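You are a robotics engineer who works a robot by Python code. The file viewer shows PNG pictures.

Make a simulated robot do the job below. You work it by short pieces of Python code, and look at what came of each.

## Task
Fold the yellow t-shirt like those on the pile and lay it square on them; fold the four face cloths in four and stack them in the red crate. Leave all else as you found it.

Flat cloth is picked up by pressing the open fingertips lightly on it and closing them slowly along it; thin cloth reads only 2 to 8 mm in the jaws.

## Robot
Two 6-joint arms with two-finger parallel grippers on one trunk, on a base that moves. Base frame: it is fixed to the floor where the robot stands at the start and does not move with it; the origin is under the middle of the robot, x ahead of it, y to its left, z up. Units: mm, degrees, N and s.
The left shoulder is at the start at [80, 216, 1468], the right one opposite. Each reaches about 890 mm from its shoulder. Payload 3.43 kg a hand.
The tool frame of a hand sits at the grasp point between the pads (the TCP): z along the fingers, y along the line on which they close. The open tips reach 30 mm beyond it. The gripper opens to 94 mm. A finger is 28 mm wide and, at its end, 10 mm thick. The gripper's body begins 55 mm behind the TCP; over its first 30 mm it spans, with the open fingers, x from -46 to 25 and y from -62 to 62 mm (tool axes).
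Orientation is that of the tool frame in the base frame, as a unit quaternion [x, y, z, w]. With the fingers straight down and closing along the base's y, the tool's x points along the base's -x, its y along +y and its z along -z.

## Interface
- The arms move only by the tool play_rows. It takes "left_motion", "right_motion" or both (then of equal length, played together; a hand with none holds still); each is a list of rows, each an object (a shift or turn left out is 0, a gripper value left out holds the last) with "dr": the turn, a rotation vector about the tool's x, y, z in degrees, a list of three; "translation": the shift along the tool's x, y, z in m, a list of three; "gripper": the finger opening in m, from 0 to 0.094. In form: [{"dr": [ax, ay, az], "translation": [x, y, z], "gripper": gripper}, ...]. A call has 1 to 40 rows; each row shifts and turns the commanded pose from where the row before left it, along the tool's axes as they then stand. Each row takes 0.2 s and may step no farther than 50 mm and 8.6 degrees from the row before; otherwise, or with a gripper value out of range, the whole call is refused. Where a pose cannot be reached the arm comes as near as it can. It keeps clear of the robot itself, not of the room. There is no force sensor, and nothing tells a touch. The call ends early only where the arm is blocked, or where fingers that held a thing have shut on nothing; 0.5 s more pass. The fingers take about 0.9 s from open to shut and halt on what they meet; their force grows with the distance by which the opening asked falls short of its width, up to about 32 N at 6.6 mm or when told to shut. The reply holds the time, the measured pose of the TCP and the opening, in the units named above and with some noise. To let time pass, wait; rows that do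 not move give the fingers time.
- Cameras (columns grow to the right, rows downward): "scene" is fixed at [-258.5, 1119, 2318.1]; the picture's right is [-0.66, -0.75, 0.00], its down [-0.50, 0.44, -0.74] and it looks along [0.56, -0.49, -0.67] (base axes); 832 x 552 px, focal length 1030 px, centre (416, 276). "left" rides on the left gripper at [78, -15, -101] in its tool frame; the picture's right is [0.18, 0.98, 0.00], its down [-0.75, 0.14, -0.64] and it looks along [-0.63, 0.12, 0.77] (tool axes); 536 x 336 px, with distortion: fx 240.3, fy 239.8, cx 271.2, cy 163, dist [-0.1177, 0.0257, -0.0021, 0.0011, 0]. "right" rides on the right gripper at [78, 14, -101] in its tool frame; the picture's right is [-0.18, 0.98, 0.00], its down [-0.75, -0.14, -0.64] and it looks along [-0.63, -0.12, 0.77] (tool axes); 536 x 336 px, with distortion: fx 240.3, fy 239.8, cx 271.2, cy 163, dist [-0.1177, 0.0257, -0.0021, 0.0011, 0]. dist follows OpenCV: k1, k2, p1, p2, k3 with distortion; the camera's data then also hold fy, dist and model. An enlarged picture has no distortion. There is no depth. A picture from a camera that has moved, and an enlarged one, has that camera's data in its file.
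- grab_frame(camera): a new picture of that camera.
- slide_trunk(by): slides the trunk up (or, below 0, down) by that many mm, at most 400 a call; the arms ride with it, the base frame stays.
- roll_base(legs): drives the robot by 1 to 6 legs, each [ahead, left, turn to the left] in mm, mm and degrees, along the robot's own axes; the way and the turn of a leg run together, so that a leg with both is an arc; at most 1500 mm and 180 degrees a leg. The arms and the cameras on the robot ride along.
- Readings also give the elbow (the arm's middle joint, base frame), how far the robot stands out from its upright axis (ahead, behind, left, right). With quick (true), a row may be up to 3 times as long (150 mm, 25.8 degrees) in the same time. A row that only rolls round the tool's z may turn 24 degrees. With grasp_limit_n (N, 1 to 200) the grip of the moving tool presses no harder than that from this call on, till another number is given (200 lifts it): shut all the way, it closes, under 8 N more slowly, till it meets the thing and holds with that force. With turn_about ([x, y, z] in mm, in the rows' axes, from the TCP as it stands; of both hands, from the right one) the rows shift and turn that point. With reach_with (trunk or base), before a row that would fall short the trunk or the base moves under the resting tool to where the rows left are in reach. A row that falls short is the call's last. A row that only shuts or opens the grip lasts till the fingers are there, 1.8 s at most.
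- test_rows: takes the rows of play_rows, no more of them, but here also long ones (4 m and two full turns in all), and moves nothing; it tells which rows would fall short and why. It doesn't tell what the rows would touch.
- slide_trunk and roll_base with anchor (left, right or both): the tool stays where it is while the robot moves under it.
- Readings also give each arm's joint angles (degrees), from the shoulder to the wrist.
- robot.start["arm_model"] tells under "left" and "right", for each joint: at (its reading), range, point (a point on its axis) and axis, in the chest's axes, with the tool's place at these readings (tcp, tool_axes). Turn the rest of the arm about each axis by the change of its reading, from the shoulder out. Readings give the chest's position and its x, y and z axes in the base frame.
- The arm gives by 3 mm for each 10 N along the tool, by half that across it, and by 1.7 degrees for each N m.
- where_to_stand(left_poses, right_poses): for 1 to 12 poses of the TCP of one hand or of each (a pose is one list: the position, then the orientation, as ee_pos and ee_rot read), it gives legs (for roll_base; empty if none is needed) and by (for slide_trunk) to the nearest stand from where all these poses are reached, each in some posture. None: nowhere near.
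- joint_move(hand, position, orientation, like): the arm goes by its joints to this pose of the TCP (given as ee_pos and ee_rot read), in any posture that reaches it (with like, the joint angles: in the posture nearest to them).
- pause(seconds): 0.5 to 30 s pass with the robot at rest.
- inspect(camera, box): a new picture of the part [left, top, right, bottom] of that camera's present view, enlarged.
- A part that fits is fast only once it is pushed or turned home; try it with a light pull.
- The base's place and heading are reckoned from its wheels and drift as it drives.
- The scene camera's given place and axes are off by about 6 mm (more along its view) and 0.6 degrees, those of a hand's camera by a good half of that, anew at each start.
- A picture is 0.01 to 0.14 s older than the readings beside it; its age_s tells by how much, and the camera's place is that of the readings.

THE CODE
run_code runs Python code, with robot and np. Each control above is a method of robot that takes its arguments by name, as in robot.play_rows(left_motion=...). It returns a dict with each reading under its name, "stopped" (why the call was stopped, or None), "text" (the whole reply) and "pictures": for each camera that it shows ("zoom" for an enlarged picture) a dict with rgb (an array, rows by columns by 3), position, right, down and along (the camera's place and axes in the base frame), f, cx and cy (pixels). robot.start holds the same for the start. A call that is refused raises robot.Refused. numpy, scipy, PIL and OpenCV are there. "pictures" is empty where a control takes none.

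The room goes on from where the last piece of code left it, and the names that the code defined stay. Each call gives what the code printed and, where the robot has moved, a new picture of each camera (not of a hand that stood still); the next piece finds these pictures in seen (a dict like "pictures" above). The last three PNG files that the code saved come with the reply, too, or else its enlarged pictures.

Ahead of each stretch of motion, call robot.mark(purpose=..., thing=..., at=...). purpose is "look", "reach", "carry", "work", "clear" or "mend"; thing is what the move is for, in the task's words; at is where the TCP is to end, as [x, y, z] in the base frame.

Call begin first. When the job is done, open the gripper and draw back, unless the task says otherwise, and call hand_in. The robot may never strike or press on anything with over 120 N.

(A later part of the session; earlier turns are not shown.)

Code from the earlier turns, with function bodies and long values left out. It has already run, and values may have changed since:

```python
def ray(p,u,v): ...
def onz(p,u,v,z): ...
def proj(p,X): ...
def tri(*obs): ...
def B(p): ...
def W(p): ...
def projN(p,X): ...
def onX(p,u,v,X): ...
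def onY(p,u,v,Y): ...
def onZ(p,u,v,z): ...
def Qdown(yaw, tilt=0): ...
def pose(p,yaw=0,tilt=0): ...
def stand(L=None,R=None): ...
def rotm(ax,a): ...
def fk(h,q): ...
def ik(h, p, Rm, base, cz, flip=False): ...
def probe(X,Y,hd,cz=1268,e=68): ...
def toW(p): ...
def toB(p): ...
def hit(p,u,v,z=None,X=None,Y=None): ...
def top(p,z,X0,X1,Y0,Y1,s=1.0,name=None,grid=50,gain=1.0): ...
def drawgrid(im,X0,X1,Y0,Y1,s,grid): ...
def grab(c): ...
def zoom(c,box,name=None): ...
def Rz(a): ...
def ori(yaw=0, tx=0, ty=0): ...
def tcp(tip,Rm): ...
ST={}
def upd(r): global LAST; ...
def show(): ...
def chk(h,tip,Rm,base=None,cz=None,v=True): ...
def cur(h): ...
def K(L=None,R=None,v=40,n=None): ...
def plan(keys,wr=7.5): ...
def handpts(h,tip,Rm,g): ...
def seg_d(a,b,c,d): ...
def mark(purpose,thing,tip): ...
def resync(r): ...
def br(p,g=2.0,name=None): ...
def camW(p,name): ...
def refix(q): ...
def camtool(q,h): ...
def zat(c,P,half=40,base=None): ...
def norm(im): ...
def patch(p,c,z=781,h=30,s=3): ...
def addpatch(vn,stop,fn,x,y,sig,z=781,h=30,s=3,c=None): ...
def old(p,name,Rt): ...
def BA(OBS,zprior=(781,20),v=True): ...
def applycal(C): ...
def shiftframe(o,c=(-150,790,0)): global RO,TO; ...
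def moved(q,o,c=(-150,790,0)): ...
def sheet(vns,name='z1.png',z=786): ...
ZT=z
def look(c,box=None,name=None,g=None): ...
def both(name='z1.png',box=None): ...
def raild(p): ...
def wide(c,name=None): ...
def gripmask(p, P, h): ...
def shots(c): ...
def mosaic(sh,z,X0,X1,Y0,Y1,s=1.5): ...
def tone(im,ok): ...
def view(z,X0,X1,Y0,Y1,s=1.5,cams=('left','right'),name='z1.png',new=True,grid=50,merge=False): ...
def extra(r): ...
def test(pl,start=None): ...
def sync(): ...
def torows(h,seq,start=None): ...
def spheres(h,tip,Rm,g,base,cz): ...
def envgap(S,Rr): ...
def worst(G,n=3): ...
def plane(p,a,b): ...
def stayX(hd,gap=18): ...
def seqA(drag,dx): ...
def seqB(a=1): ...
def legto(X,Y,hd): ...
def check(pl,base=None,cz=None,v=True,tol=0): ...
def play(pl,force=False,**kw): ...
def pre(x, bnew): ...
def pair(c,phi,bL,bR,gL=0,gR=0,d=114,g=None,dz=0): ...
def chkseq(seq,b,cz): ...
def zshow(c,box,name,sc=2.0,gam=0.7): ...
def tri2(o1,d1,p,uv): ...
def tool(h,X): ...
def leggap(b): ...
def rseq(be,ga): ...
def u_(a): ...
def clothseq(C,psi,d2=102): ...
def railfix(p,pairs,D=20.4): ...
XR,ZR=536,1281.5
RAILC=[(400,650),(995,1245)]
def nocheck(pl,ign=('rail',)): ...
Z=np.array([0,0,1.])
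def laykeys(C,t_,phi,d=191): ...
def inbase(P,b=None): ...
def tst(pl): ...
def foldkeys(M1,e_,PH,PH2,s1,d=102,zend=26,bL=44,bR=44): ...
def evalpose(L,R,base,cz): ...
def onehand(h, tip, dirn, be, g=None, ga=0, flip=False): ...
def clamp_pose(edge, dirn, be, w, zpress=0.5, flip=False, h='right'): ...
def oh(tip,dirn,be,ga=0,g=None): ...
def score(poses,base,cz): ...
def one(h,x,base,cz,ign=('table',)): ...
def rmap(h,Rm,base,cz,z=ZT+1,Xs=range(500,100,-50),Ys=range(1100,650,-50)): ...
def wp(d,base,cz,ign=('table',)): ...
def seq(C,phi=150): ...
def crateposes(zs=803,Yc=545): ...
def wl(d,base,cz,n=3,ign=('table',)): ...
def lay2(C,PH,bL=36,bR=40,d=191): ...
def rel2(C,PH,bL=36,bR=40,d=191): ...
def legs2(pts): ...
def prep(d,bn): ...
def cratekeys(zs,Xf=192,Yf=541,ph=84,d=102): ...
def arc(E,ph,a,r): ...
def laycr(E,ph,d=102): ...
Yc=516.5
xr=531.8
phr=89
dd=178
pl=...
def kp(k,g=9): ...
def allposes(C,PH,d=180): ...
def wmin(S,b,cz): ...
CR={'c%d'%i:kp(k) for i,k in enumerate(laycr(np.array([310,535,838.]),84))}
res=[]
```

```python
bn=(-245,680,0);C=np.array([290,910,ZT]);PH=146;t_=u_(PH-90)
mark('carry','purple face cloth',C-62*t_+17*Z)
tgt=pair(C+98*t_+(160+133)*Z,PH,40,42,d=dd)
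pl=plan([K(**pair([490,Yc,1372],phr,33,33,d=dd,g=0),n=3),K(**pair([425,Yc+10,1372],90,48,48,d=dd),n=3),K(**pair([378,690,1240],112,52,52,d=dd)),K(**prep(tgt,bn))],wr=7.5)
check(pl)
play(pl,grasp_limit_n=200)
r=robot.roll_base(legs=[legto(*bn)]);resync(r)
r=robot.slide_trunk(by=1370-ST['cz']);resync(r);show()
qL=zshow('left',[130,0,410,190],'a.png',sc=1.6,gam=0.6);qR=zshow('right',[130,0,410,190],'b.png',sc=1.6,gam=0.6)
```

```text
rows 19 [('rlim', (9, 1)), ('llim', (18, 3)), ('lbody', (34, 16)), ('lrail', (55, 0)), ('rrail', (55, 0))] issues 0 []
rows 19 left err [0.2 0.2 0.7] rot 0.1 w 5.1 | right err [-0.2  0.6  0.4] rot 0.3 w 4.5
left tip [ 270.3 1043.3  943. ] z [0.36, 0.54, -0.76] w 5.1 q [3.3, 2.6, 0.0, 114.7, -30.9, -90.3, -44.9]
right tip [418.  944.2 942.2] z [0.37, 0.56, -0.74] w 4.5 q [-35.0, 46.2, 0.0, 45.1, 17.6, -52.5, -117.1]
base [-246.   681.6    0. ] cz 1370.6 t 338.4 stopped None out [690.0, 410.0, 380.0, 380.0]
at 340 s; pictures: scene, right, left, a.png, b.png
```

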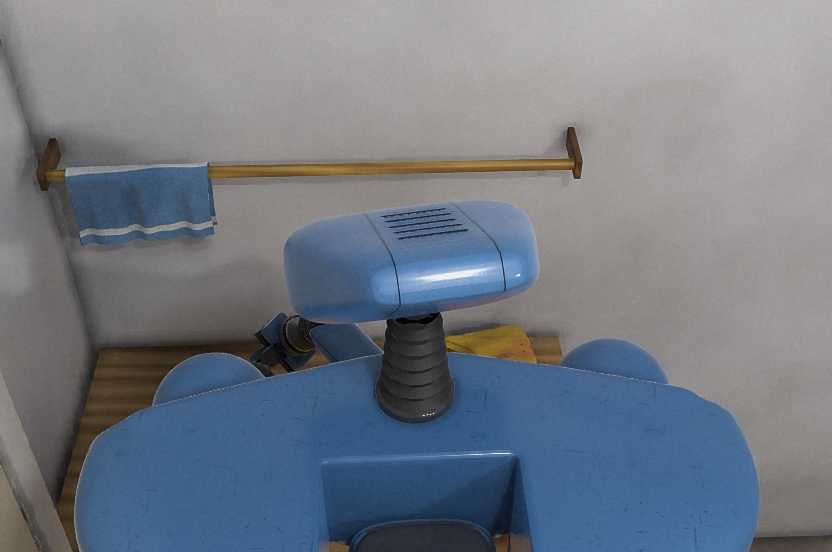

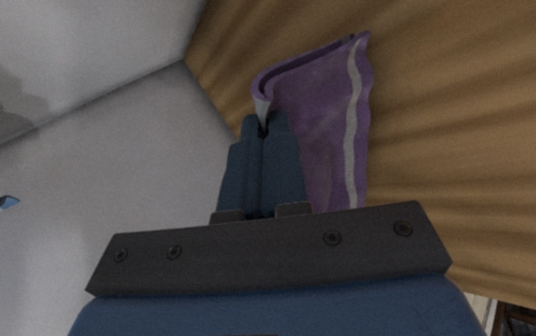

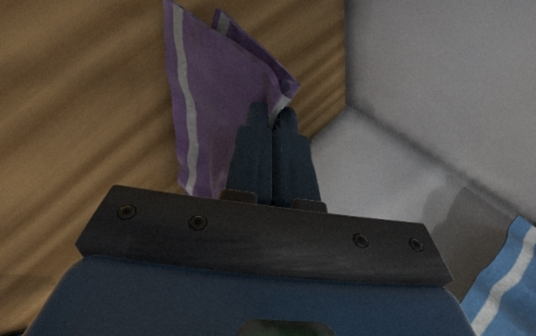

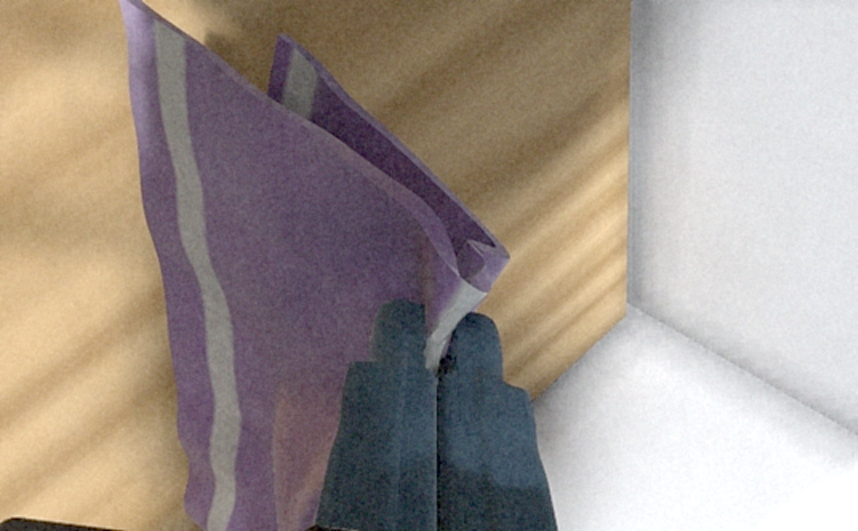

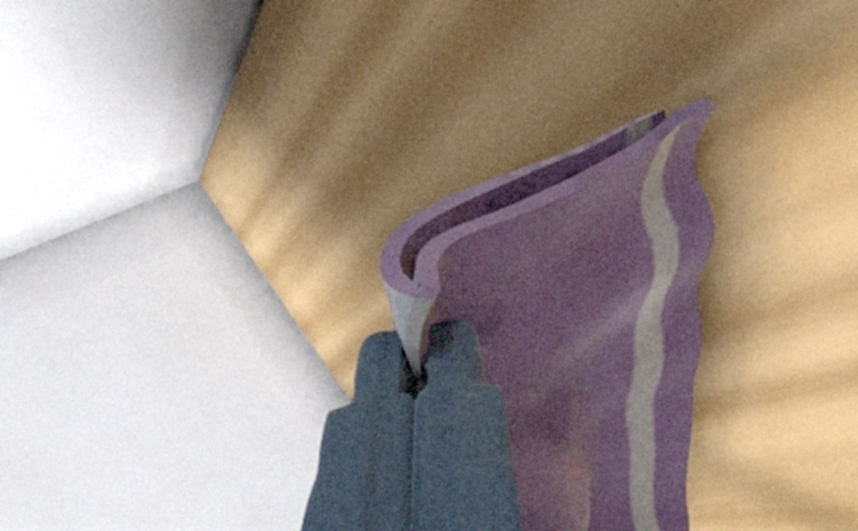

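```python
k=lay2(C,PH,35,39,d=dd);k[0]=K(**pair(C+88*t_+138*Z,PH,38,40,d=dd),n=1);k.insert(1,K(**pair(C+52*t_+108*Z,PH,36,39,d=dd),n=2));k[2]['n']=2
pl=plan(k);check(pl);play(pl)
mark('reach','purple face cloth',C+3*Z)
pl=plan(rel2(C,PH,35,39,d=dd),wr=8);check(pl);play(pl);show()
view(ZT+7,120,470,740,1090,s=2,cams=('left','right'),name='a.png',grid=50)
```

```text
rows 10 [('rcrate', (26, 9)), ('lbody', (35, 3)), ('rtable', (48, 9)), ('ltable', (55, 9)), ('rstay', (64, 9))] issues 0 []
rows 10 left err [ 0.  -0.2 -0.2] rot 0.2 w 5.1 | right err [-0.3 -0.5 -0.7] rot 0.2 w 4.5
rows 20 [('arms', (20, 19)), ('rcrate', (26, 5)), ('lbody', (35, 10)), ('rstay', (39, 10)), ('llim', (43, 19))] issues 0 []
rows 20 left err [-0.4 -0.6  0.6] rot 0.3 w 45.9 | right err [-0.5  0.  -0.3] rot 0.3 w 46.5
left tip [324.7 961.2 871.5] z [0.16, -0.14, -0.98] w 45.9 q [12.2, 18.6, 0.0, 89.2, 10.3, -100.6, -133.9]
right tip [254.7 858.1 870.6] z [0.2, -0.09, -0.98] w 46.5 q [-47.8, 35.0, 0.0, 62.6, -11.9, -93.7, -9.2]
base [-246.2  681.6    0. ] cz 1370.5 t 346.6 stopped None out [610.0, 410.0, 400.0, 380.0]
at 347 s; pictures: scene, right, left, a.png
```

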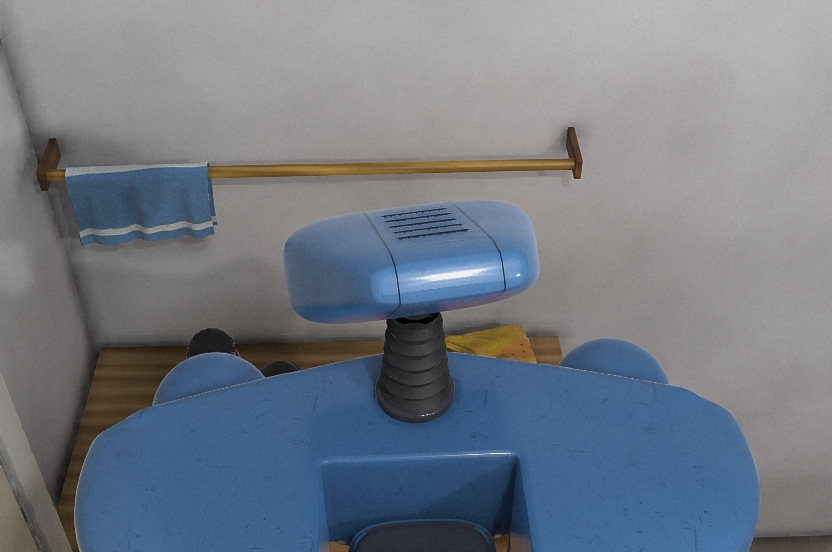

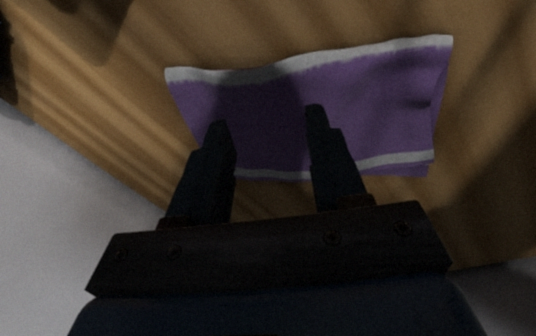

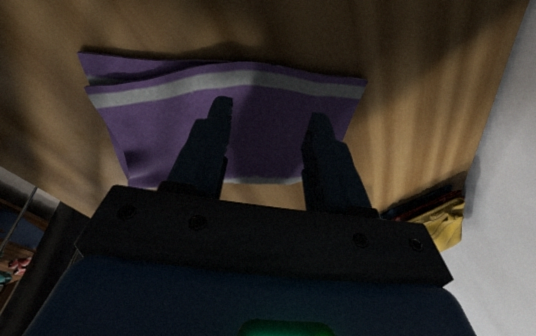

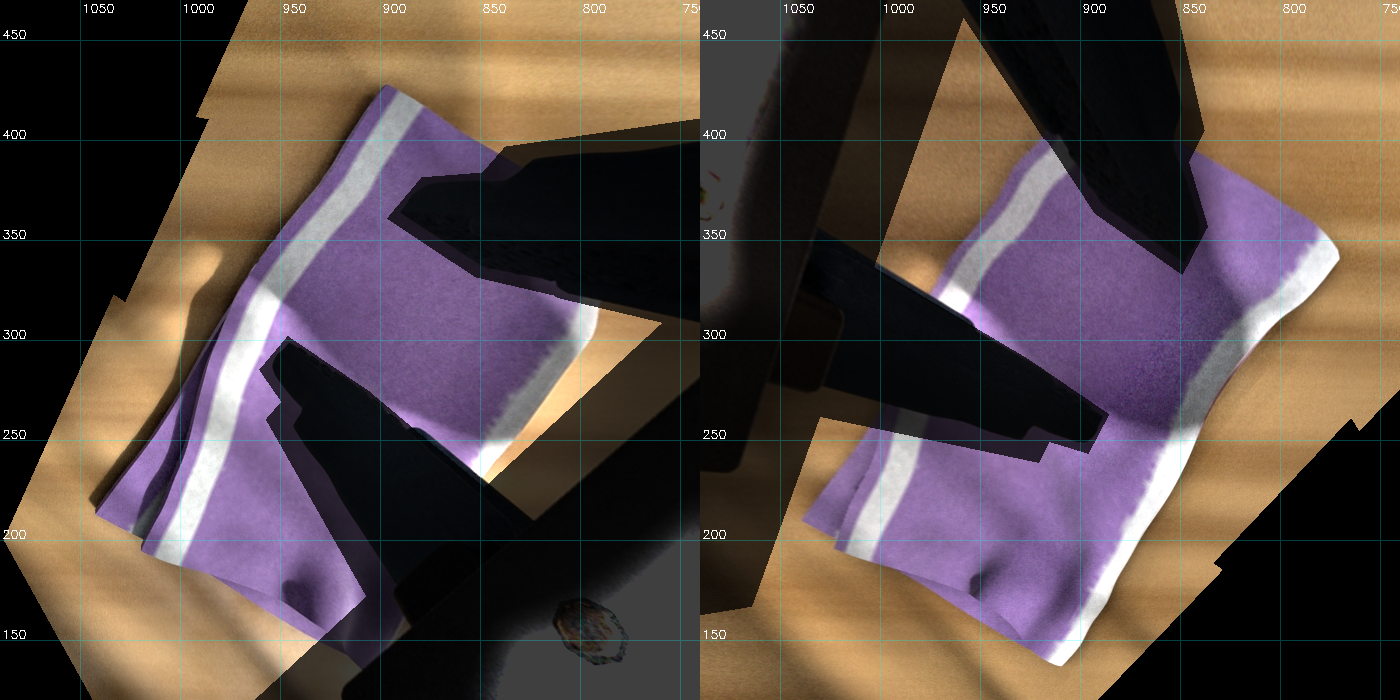

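```python
M=np.array([278.6,902.8,ZT]);P2=57.5
pl=plan([K(**pair(M+28*Z,P2,3,3,-2,2,d=103,g=50),n=3),K(**pair(M+8*Z,P2,0,0,-2,2,d=102,g=50),n=2),K(**pair(M+2.8*Z,P2,0,0,-2,2,d=102,g=50),n=2)])
check(pl)
play(pl,force=True);show()
view(ZT+7,120,470,740,1090,s=2,cams=('left','right'),name='a.png',grid=50)
```

```text
rows 7 [('arms', (11, 3)), ('llim', (49, 0)), ('rext', (55, 6)), ('rstay', (75, 0)), ('rlim', (76, 0))] issues 0 []
rows 7 left err [ 0.  -0.4  3.2] rot 0.2 w 50.1 | right err [0.5 0.1 2.7] rot 0.4 w 50.4
left tip [306.1 945.4 786.9] z [-0.02, -0.03, -1.0] w 50.1 q [6.6, 20.5, 0.0, 72.0, 1.6, -93.7, -129.1]
right tip [251.8 860.  786.4] z [0.02, 0.03, -1.0] w 50.4 q [-43.0, 40.0, 0.0, 39.1, 0.6, -76.9, -14.4]
base [-247.5  681.     0. ] cz 1370.8 t 348.4 stopped None out [610.0, 410.0, 370.0, 380.0]
at 348 s; pictures: scene, right, left, a.png
```

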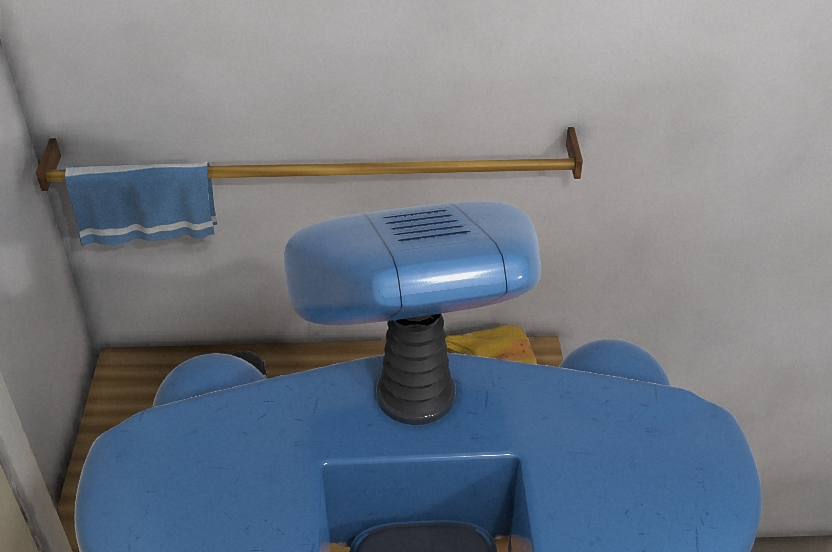

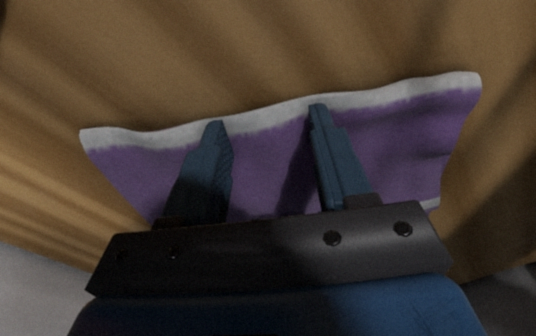

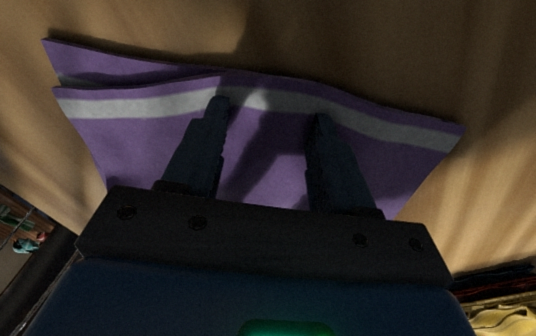

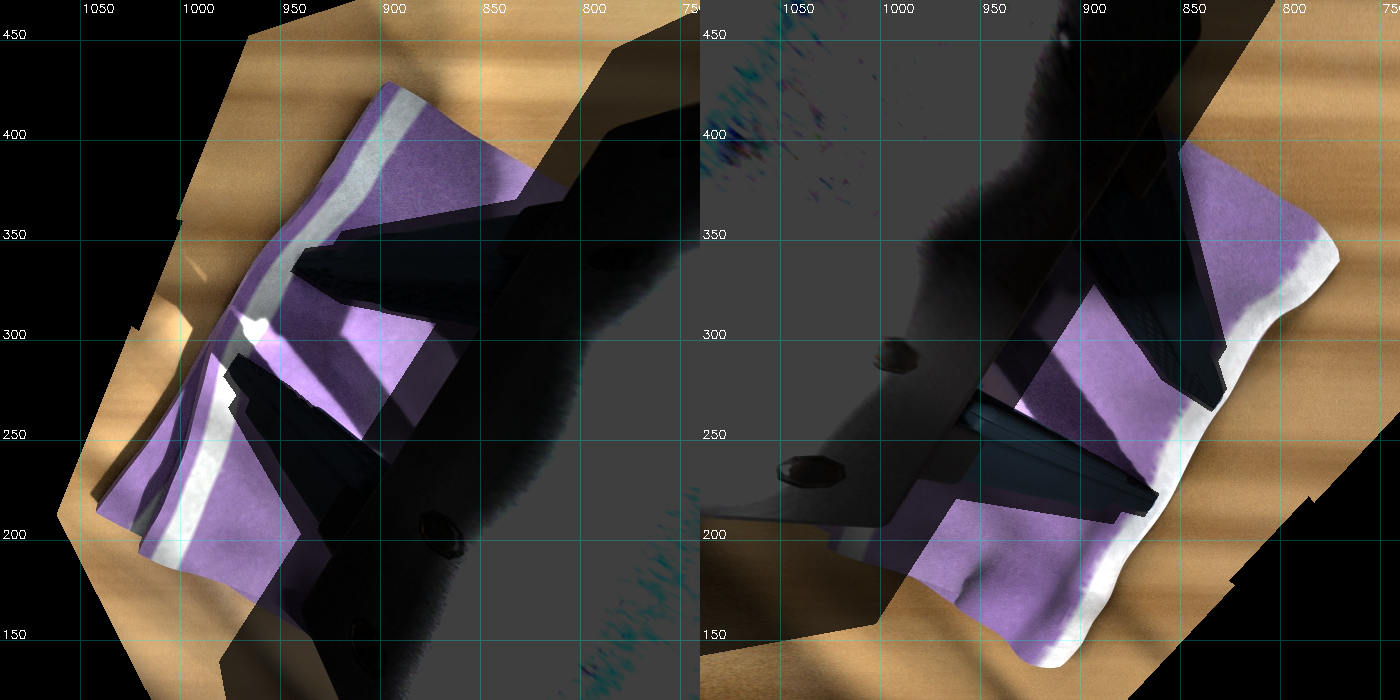

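```python
play(plan([K(**pair(M+2.6*Z,P2,0,0,-2,2,d=102,g=0),n=9)]),force=True)
print(ST['left'][2],ST['right'][2])
both('a.png',[120,20,420,200])
if min(ST['left'][2],ST['right'][2])>7:
    mark('work','purple face cloth',M+150*Z)
    k=[K(**pair(M+25*Z,P2,2,2,-2,2,d=102),n=2),K(**pair(M+85*Z,P2+5,13,13,-2,2,d=102),n=3),K(**pair(M+[10,-25,165],P2+16,28,28,-2,2,d=102),n=3),K(**pair([295,720,1005],84,40,40,-2,2,d=102),n=4),K(**pair([292,545,1005],84,44,44,-2,2,d=102),n=5)]
    pl=plan(k);check(pl)
    play({h:pl[h][:8] for h in pl}) if False else None
    play(pl);show()
    qL=zshow('left',[110,0,430,200],'b.png',sc=1.6,gam=0.55);qR=zshow('right',[110,0,430,200],'c.png',sc=1.6,gam=0.6)
```

```text
rows 9 left err [-0.1 -1.2  3.6] rot 0.3 w 9.6 | right err [0.9 1.3 4.1] rot 0.5 w 9.6
9.6 9.6
rows 18 [('arms', (9, 6)), ('rbody', (19, 15)), ('lstay', (24, 17)), ('rstay', (26, 9)), ('lbody', (32, 12))] issues 0 []
rows 18 left err [ 0.1 -2.6  1.4] rot 0.2 w 7.8 | right err [-1.5 -1.7 -0.4] rot 0.3 w 8.1
left tip [ 297.4  593.1 1006.4] z [0.69, -0.11, -0.72] w 7.8 q [-42.6, 14.5, 0.0, 109.5, -22.7, -85.6, -59.8]
right tip [ 285.1  492.8 1004.6] z [0.69, -0.04, -0.72] w 8.1 q [-7.2, -3.0, 0.0, 131.2, -7.2, -84.8, -79.1]
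base [-245.8  680.2    0. ] cz 1370.5 t 356.9 stopped None out [560.0, 410.0, 370.0, 380.0]
at 357 s; pictures: scene, right, left, a.png, b.png, c.png
```

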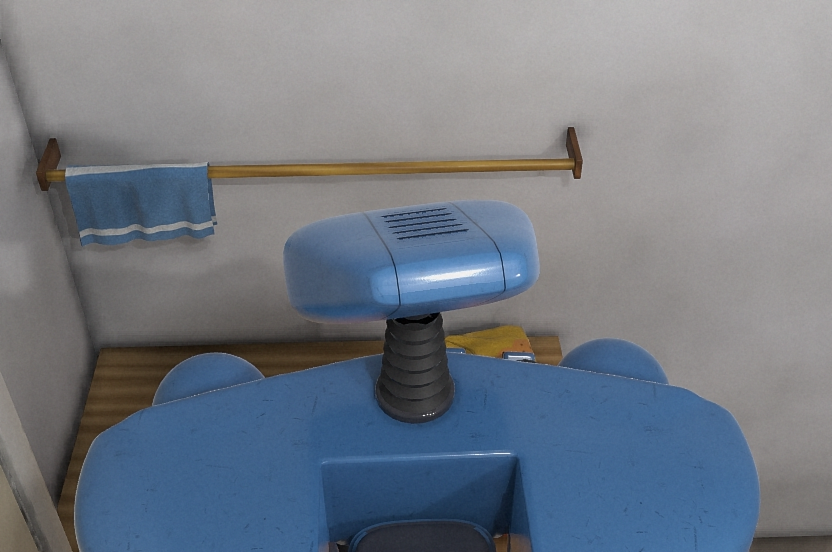

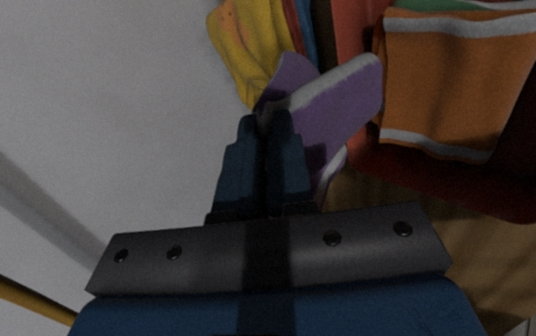

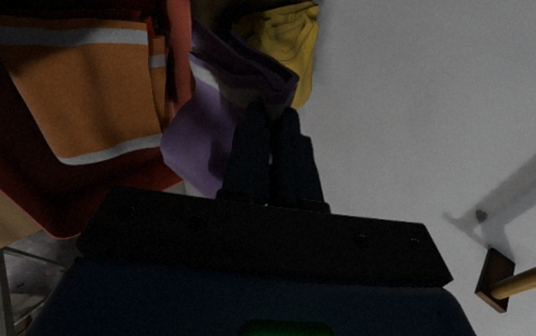

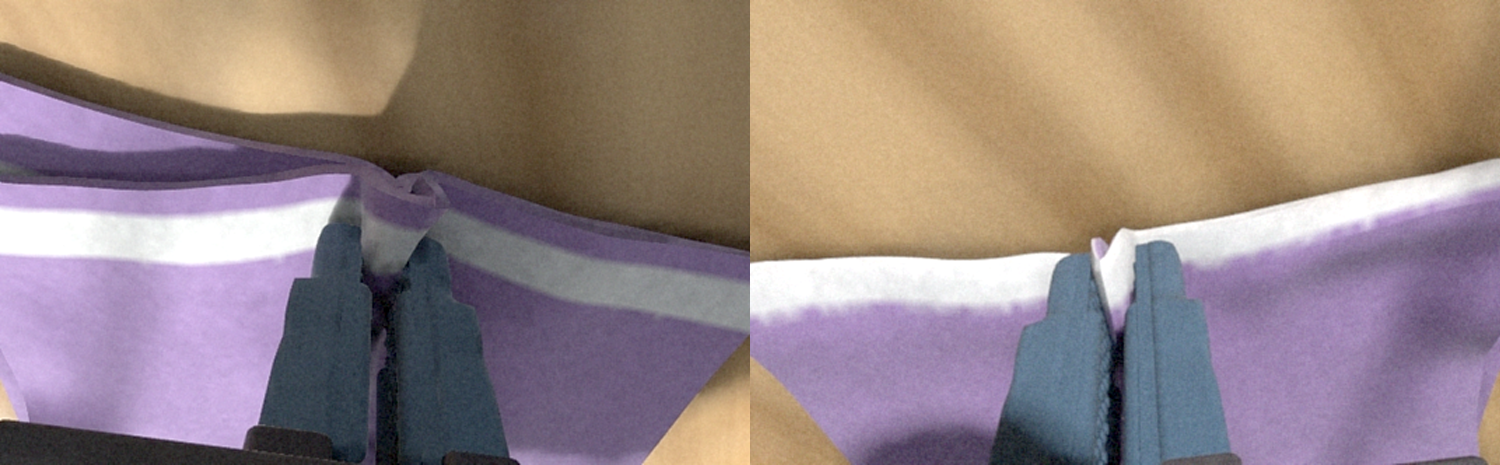

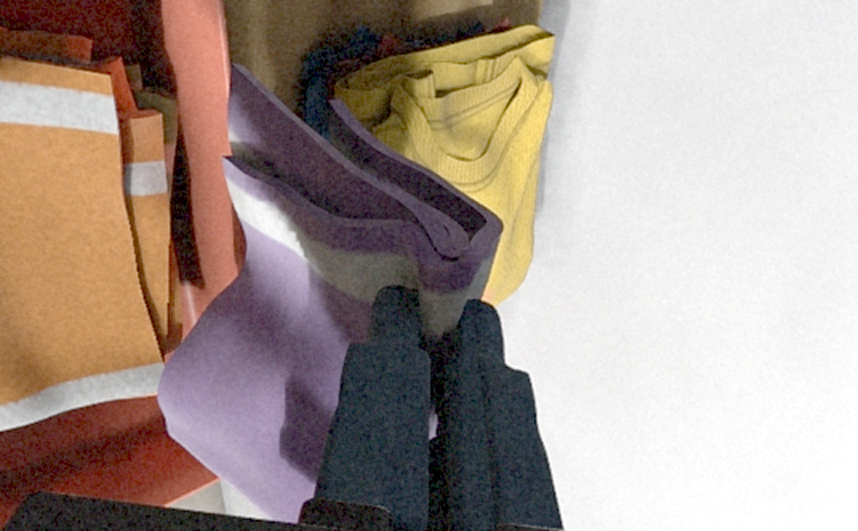

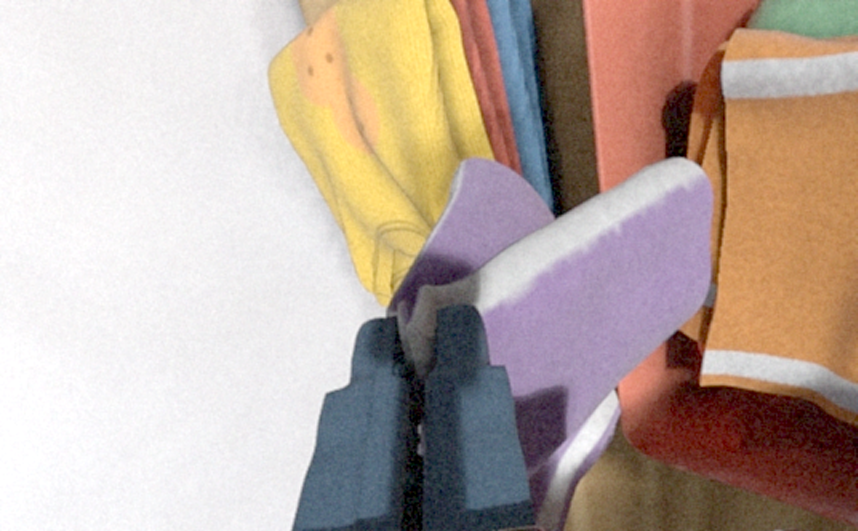

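```python
print('outer corner',tri((qL,224,157),(qR,615,392)))
print('stripe',tri((qL,230,195),(qR,617,408)))
print('bulge',tri((qL,160,390),(qR,710,290)))
print('spine',tri((qL,220,488),(qR,690,162)))
print('orange corner',tri((qL,110,73),(qR,700,385)),'orange spine',tri((qL,163,385),(qR,722,62)))
print('rim',hit(qL,225,10,z=849),hit(qR,590,50,z=849),hit(qR,600,180,z=849))
view(838,110,360,400,680,s=2.4,cams=('left','right'),name='a.png',grid=50)
```

```text
outer corner (array([310.3, 593.9, 883. ]), [1.6, 1.6])
stripe (array([300.7, 588.9, 899.9]), [0.0, 0.0])
bulge (array([257.8, 522. , 904.6]), [0.8, 0.8])
spine (array([261. , 474.7, 922.2]), [5.5, 5.5])
orange corner (array([289.7, 611.7, 841.7]), [0.0, 0.0]) orange spine (array([280.1, 467.2, 841.5]), [1.8, 1.8])
rim [333.1 630.7 849. ] [330.4 454.3 849. ] [331.6 504.8 849. ]
at 357 s; pictures: a.png
```

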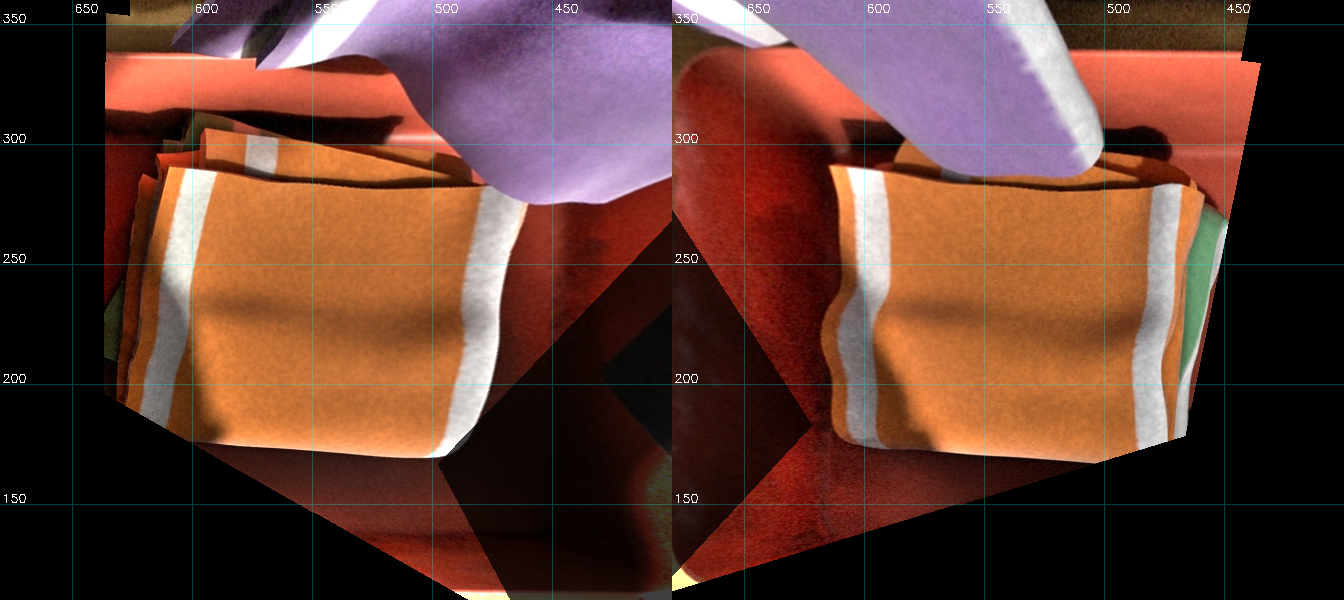

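```python
mark('carry','purple face cloth',[188,545,851])
KK=[((301,537,978),93,47,2),((296,537,955),94,47,2),((272,539,946),92,44,2),((245,541,930),89,39,2),((222,543,907),87,34,2),((203,544,883),86,30,2),((189,545,851),86,27,3)]
pl=plan([K(**pair(c,p,b,b,-2,2,d=102),n=n) for c,p,b,n in KK]);check(pl)
play({h:pl[h][:10] for h in pl});show()
qL=zshow('left',[170,5,370,185],'a.png',sc=1.6,gam=0.5);qR=zshow('right',[170,20,370,200],'b.png',sc=1.6,gam=0.55)
```

```text
rows 15 [('arms', (9, 0)), ('lbody', (13, 14)), ('lstay', (15, 3)), ('rcrate', (24, 14)), ('lcrate', (31, 14))] issues 0 []
rows 10 left err [-0.1 -1.   0.6] rot 0.7 w 7.5 | right err [-0.9  0.4 -0.2] rot 0.4 w 8.1
left tip [224.8 592.8 907.8] z [0.57, -0.06, -0.82] w 7.5 q [-48.3, 6.9, 0.0, 105.4, -22.4, -85.5, -48.0]
right tip [218.6 492.5 906.9] z [0.56, 0.0, -0.83] w 8.1 q [-5.7, -14.2, 0.0, 127.4, -3.0, -79.0, -81.5]
base [-246.   681.6    0. ] cz 1370.5 t 359.7 stopped None out [480.0, 410.0, 370.0, 380.0]
at 361 s; pictures: scene, right, left, a.png, b.png
```

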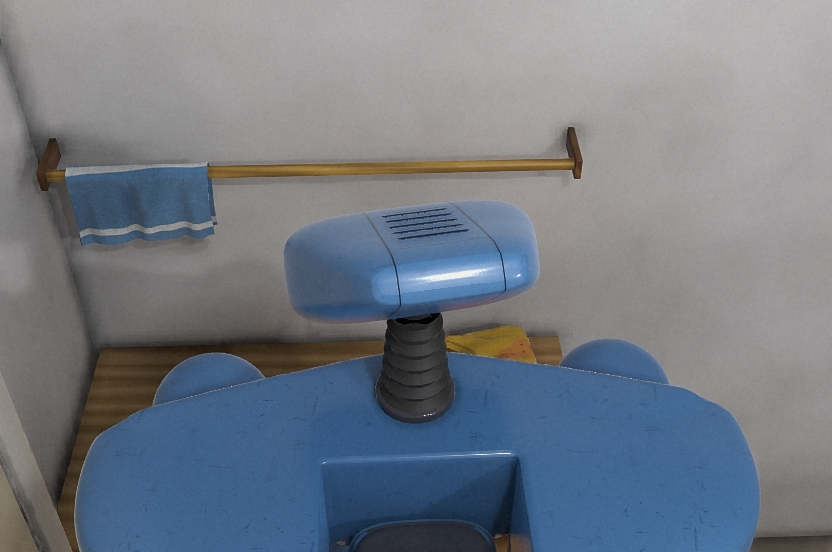

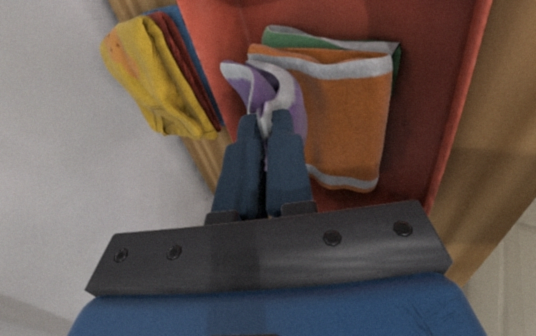

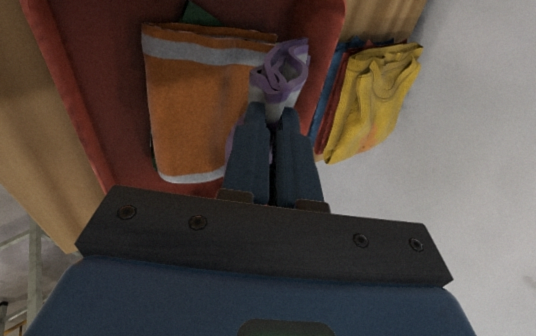

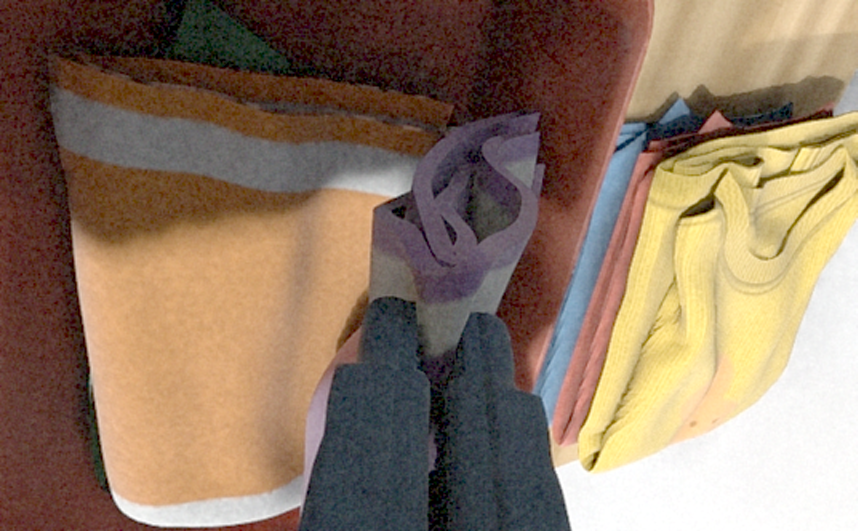

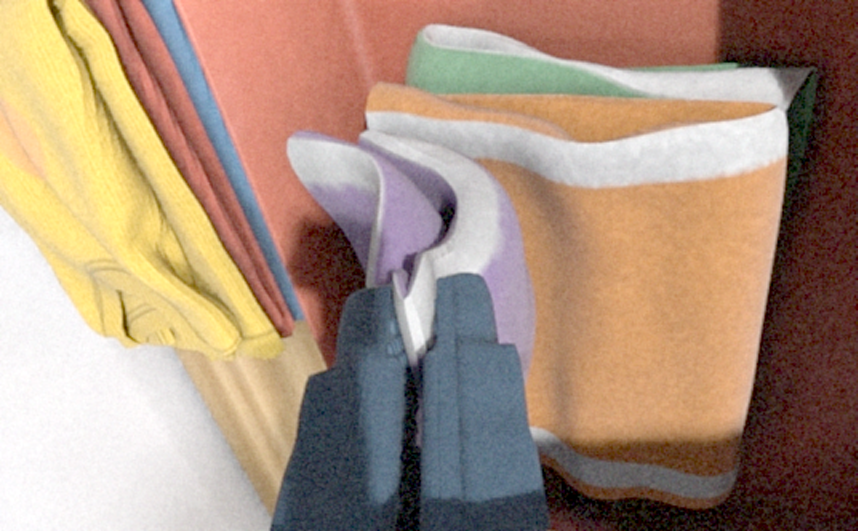

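```python
play({h:pl[h][10:] for h in pl});show()
qL=zshow('left',[200,5,400,185],'a.png',sc=1.6,gam=0.55);qR=zshow('right',[140,20,340,200],'b.png',sc=1.6,gam=0.6)
```

```text
rows 5 left err [ 0.5 -0.9 -0.3] rot 0.4 w 7.5 | right err [-1.   0.2  0.2] rot 0.4 w 8.1
left tip [193.2 594.9 850.8] z [0.46, -0.07, -0.89] w 7.5 q [-48.6, 4.5, 0.0, 100.6, -17.4, -83.7, -46.6]
right tip [184.6 494.5 851.3] z [0.46, 0.01, -0.89] w 8.1 q [-6.3, -17.3, 0.0, 122.3, -2.6, -77.7, -79.7]
base [-246.1  681.5    0. ] cz 1370.6 t 367.0 stopped None out [450.0, 410.0, 370.0, 380.0]
at 367 s; pictures: scene, right, left, a.png, b.png
```

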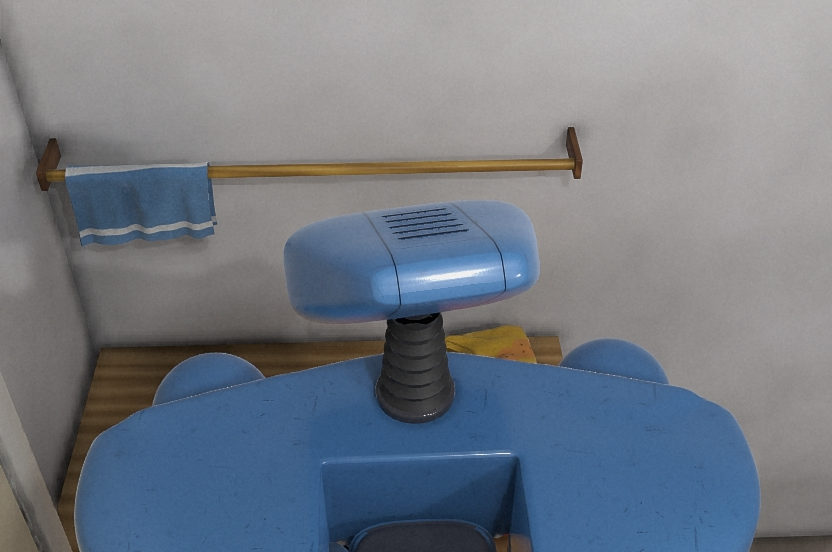

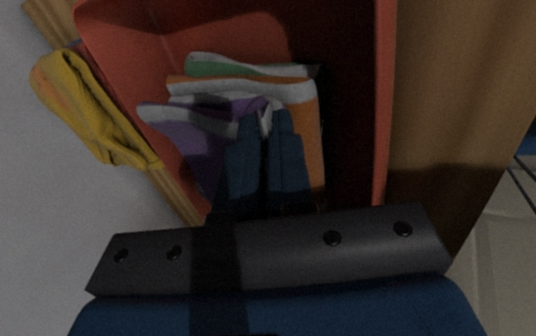

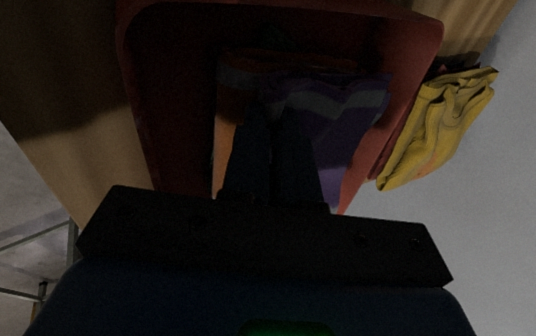

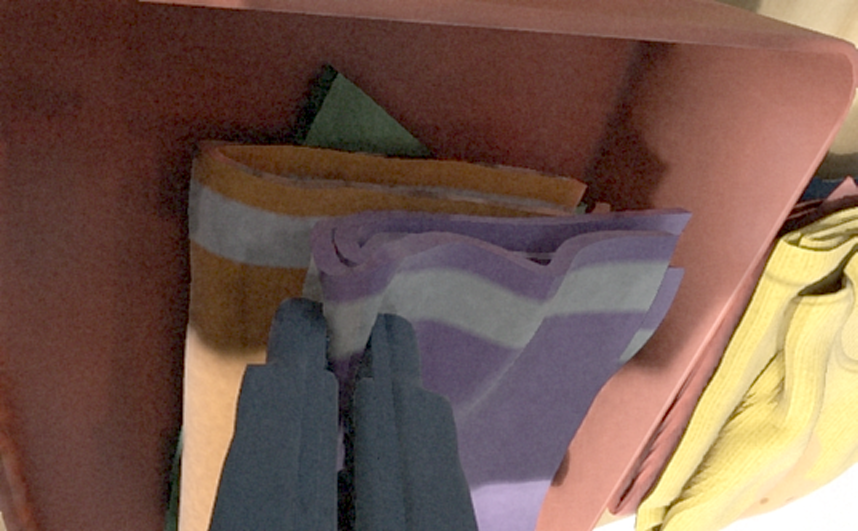

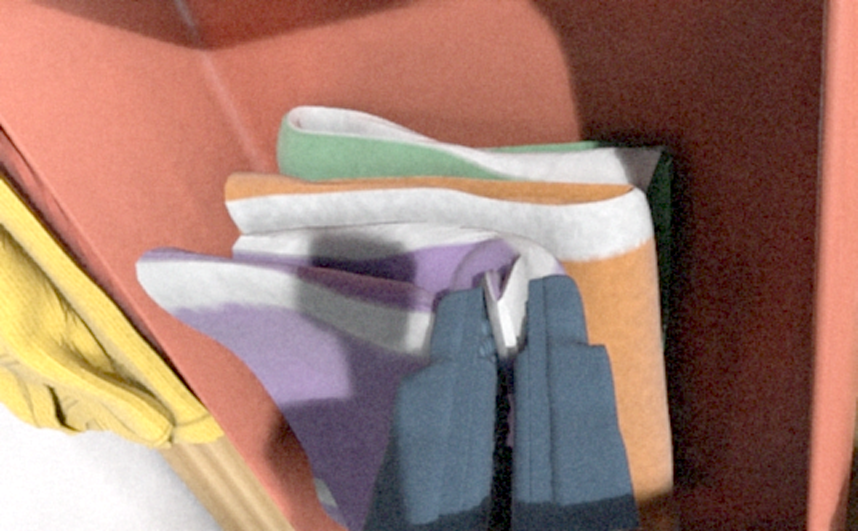

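```python
F=np.array([189,545,851.]);ph=86;tt=u_(ph-90)
mark('clear','purple face cloth',[250,570,1000])
pl=plan([K(**pair(F-2*tt+2*Z,ph,26,26,-2,2,d=102,g=30),n=2),K(**pair(F-2*tt+2*Z,ph,26,26,-2,2,d=102,g=30),n=2),K(**pair(F-20*tt+34*Z,ph,27,27,-2,2,d=102,g=32),n=3),K(**pair(F+[5,5,95],ph+2,29,29,-2,2,d=125,g=44),n=3),K(**pair([262,555,995],90,33,33,0,0,d=170,g=50),n=3)])
check(pl);play(pl);show()
view(848,110,360,400,680,s=2.4,cams=('left','right'),name='a.png',grid=50)
qL=zshow('left',[40,0,310,200],'b.png',sc=1.6,gam=0.55);qR=zshow('right',[230,0,500,200],'c.png',sc=1.6,gam=0.6)
```

```text
rows 13 [('rcrate', (6, 4)), ('lbody', (7, 6)), ('arms', (10, 5)), ('lcrate', (12, 4)), ('lstay', (16, 6))] issues 0 []
rows 13 left err [ 0.6 -0.7  0. ] rot 0.1 w 50.4 | right err [-0.5 -0.8 -0.2] rot 0.1 w 50.1
left tip [262.6 639.3 995. ] z [0.54, 0.0, -0.84] w 50.4 q [-40.7, 13.8, 0.0, 113.9, -21.2, -100.8, -58.3]
right tip [261.5 469.2 994.8] z [0.54, -0.0, -0.84] w 50.1 q [-0.7, 0.1, 0.0, 131.6, -0.5, -98.8, -89.4]
base [-245.9  681.4    0. ] cz 1370.5 t 370.8 stopped None out [540.0, 410.0, 370.0, 380.0]
at 371 s; pictures: scene, right, left, a.png, b.png, c.png
```

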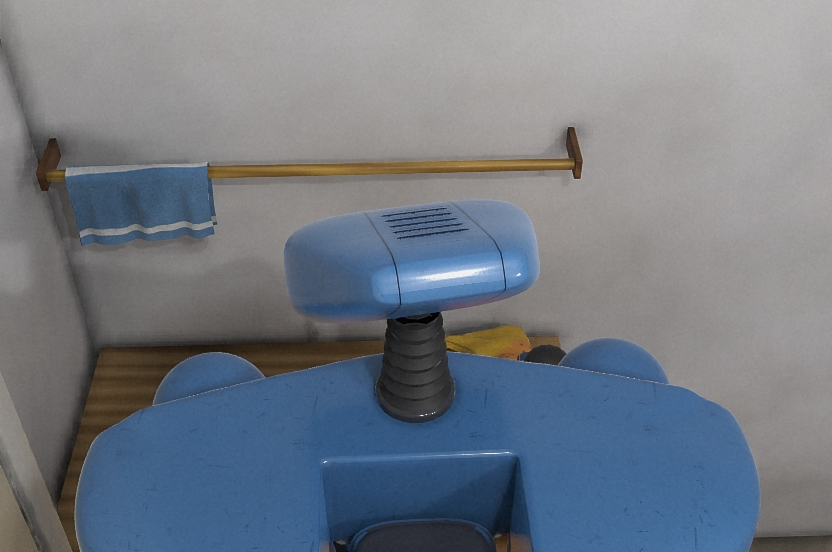

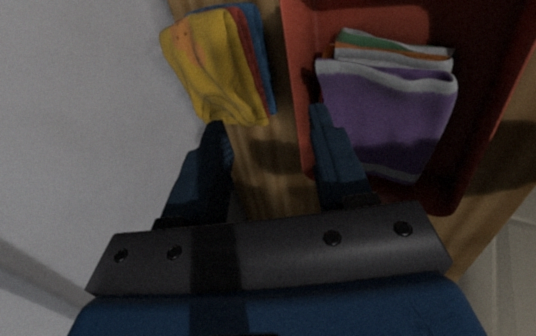

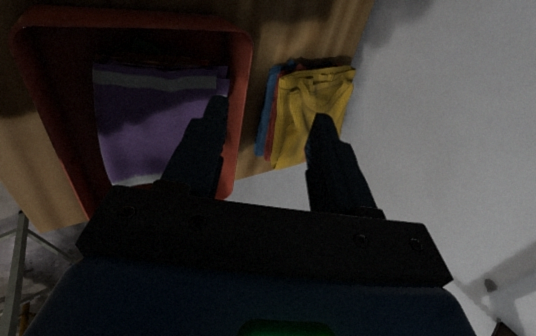

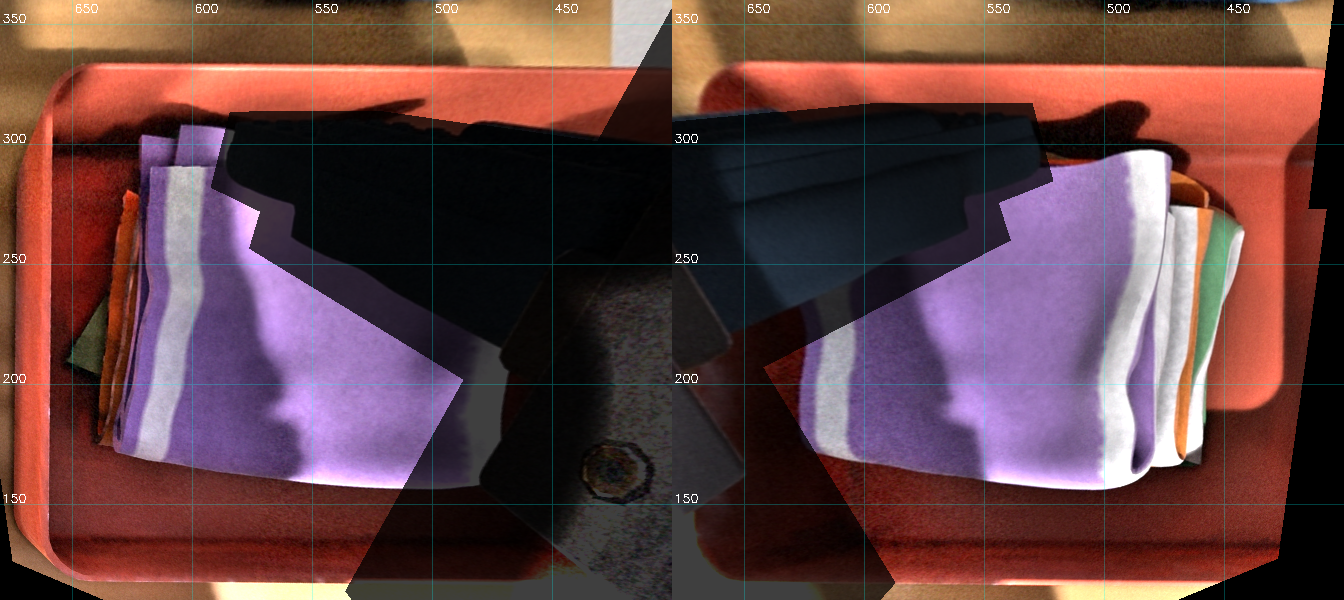

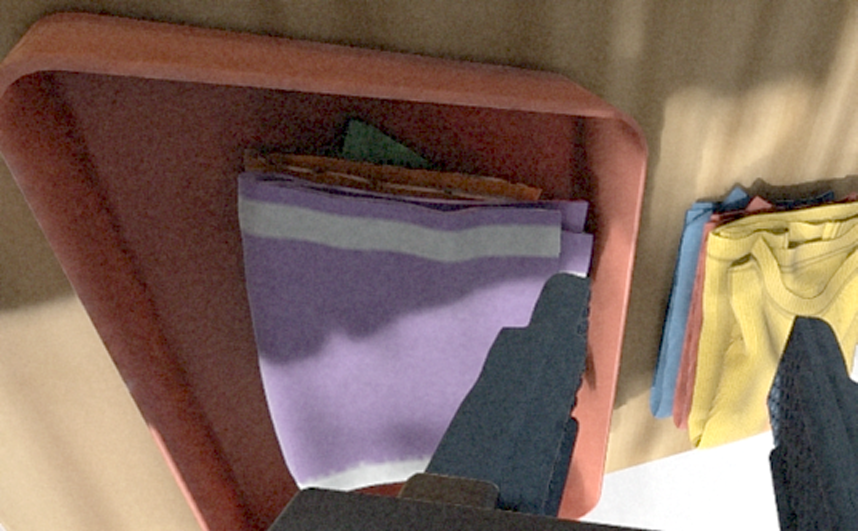

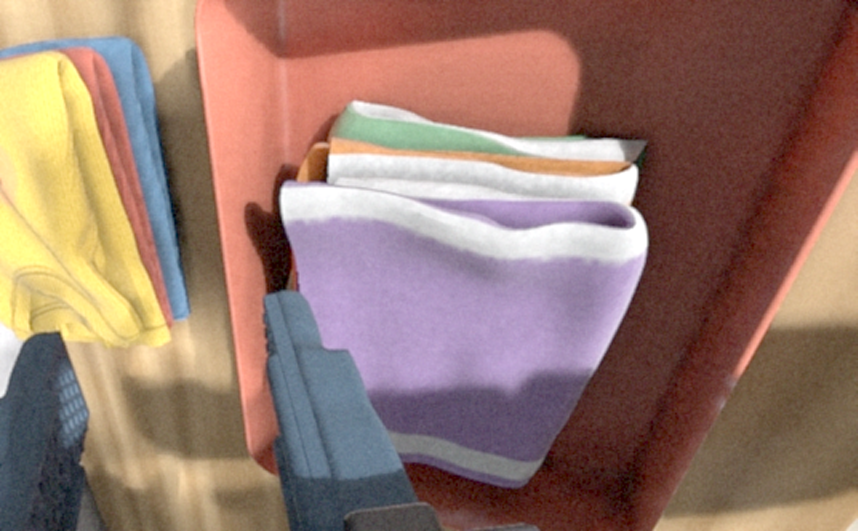

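```python
def bl(YL,YR,bL,bR,gL,gR,dz=1,dx=0,g=44,inward=False):
    return dict(L=(np.array([XR+dx,YL,ZR+dz]),ori(90 if inward else -90,bL,gL),g),R=(np.array([XR+dx,YR,ZR+dz]),ori(90,bR,gR),g))
def wq(d,b,cz,ign=('rail','cloths','table')):
    G=evalpose(d['L'],d['R'],b,cz);G={k:v for k,v in G.items() if k[1:] not in ign};return G
res=[]
for hd in (10,16,22,28,34):
  for Y in (770,800,830):
    for dX in (0,-25,-50):
      b=(stayX(hd)+dX,Y,hd)
      if leggap(b)<20: continue
      for inw in (False,True):
        for YL in (1195,1208):
          for bL in (10,18,26):
            for gL in (0,8,16):
              for bR in (10,):
                G=wq(bl(YL,1030,bL,bR,gL,0,inward=inw),b,1503);k=min(G,key=G.get)
                res.append((round(G[k]),k,np.round(b).tolist(),inw,YL,bL,gL,bR))
res.sort(key=lambda x:-x[0])
for inw in (False,True):
    for r in [x for x in res if x[3]==inw][:10]: print(r)
    print()
    for r in [x for x in res if x[3]==inw and x[5]==10][:4]: print(r)
    print()
```

```text
(32, 'arms', [-171.0, 800.0, 16.0], False, 1195, 26, 16, 10)
(32, 'arms', [-174.0, 770.0, 22.0], False, 1195, 26, 16, 10)
(32, 'arms', [-199.0, 800.0, 22.0], False, 1195, 26, 16, 10)
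(32, 'arms', [-224.0, 830.0, 22.0], False, 1195, 26, 16, 10)
(30, 'rext', [-166.0, 830.0, 10.0], False, 1195, 26, 16, 10)
(30, 'rext', [-196.0, 830.0, 16.0], False, 1195, 26, 16, 10)
(28, 'llwall', [-171.0, 800.0, 16.0], False, 1208, 10, 16, 10)
(27, 'arms', [-171.0, 800.0, 16.0], False, 1195, 18, 16, 10)
(27, 'llwall', [-171.0, 800.0, 16.0], False, 1208, 18, 16, 10)
(27, 'arms', [-196.0, 830.0, 16.0], False, 1195, 18, 16, 10)

(28, 'llwall', [-171.0, 800.0, 16.0], False, 1208, 10, 16, 10)
(24, 'rlim', [-171.0, 830.0, 16.0], False, 1208, 10, 16, 10)
(21, 'arms', [-171.0, 800.0, 16.0], False, 1195, 10, 16, 10)
(21, 'arms', [-171.0, 830.0, 16.0], False, 1195, 10, 16, 10)

(21, 'arms', [-171.0, 800.0, 16.0], True, 1208, 18, 0, 10)
(21, 'arms', [-171.0, 830.0, 16.0], True, 1208, 18, 0, 10)
(21, 'arms', [-196.0, 830.0, 16.0], True, 1208, 18, 0, 10)
(21, 'arms', [-174.0, 770.0, 22.0], True, 1208, 18, 0, 10)
(20, 'arms', [-166.0, 830.0, 10.0], True, 1208, 26, 0, 10)
(20, 'arms', [-171.0, 800.0, 16.0], True, 1208, 10, 0, 10)
(20, 'arms', [-171.0, 800.0, 16.0], True, 1208, 26, 0, 10)
(20, 'arms', [-171.0, 830.0, 16.0], True, 1208, 10, 0, 10)
(20, 'arms', [-171.0, 830.0, 16.0], True, 1208, 26, 0, 10)
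(20, 'arms', [-196.0, 830.0, 16.0], True, 1208, 26, 0, 10)

(20, 'arms', [-171.0, 800.0, 16.0], True, 1208, 10, 0, 10)
(20, 'arms', [-171.0, 830.0, 16.0], True, 1208, 10, 0, 10)
(14, 'llim', [-166.0, 830.0, 10.0], True, 1208, 10, 0, 10)
(7, 'arms', [-166.0, 830.0, 10.0], True, 1195, 10, 0, 10)

at 371 s; pictures: none, as the robot has not moved
```

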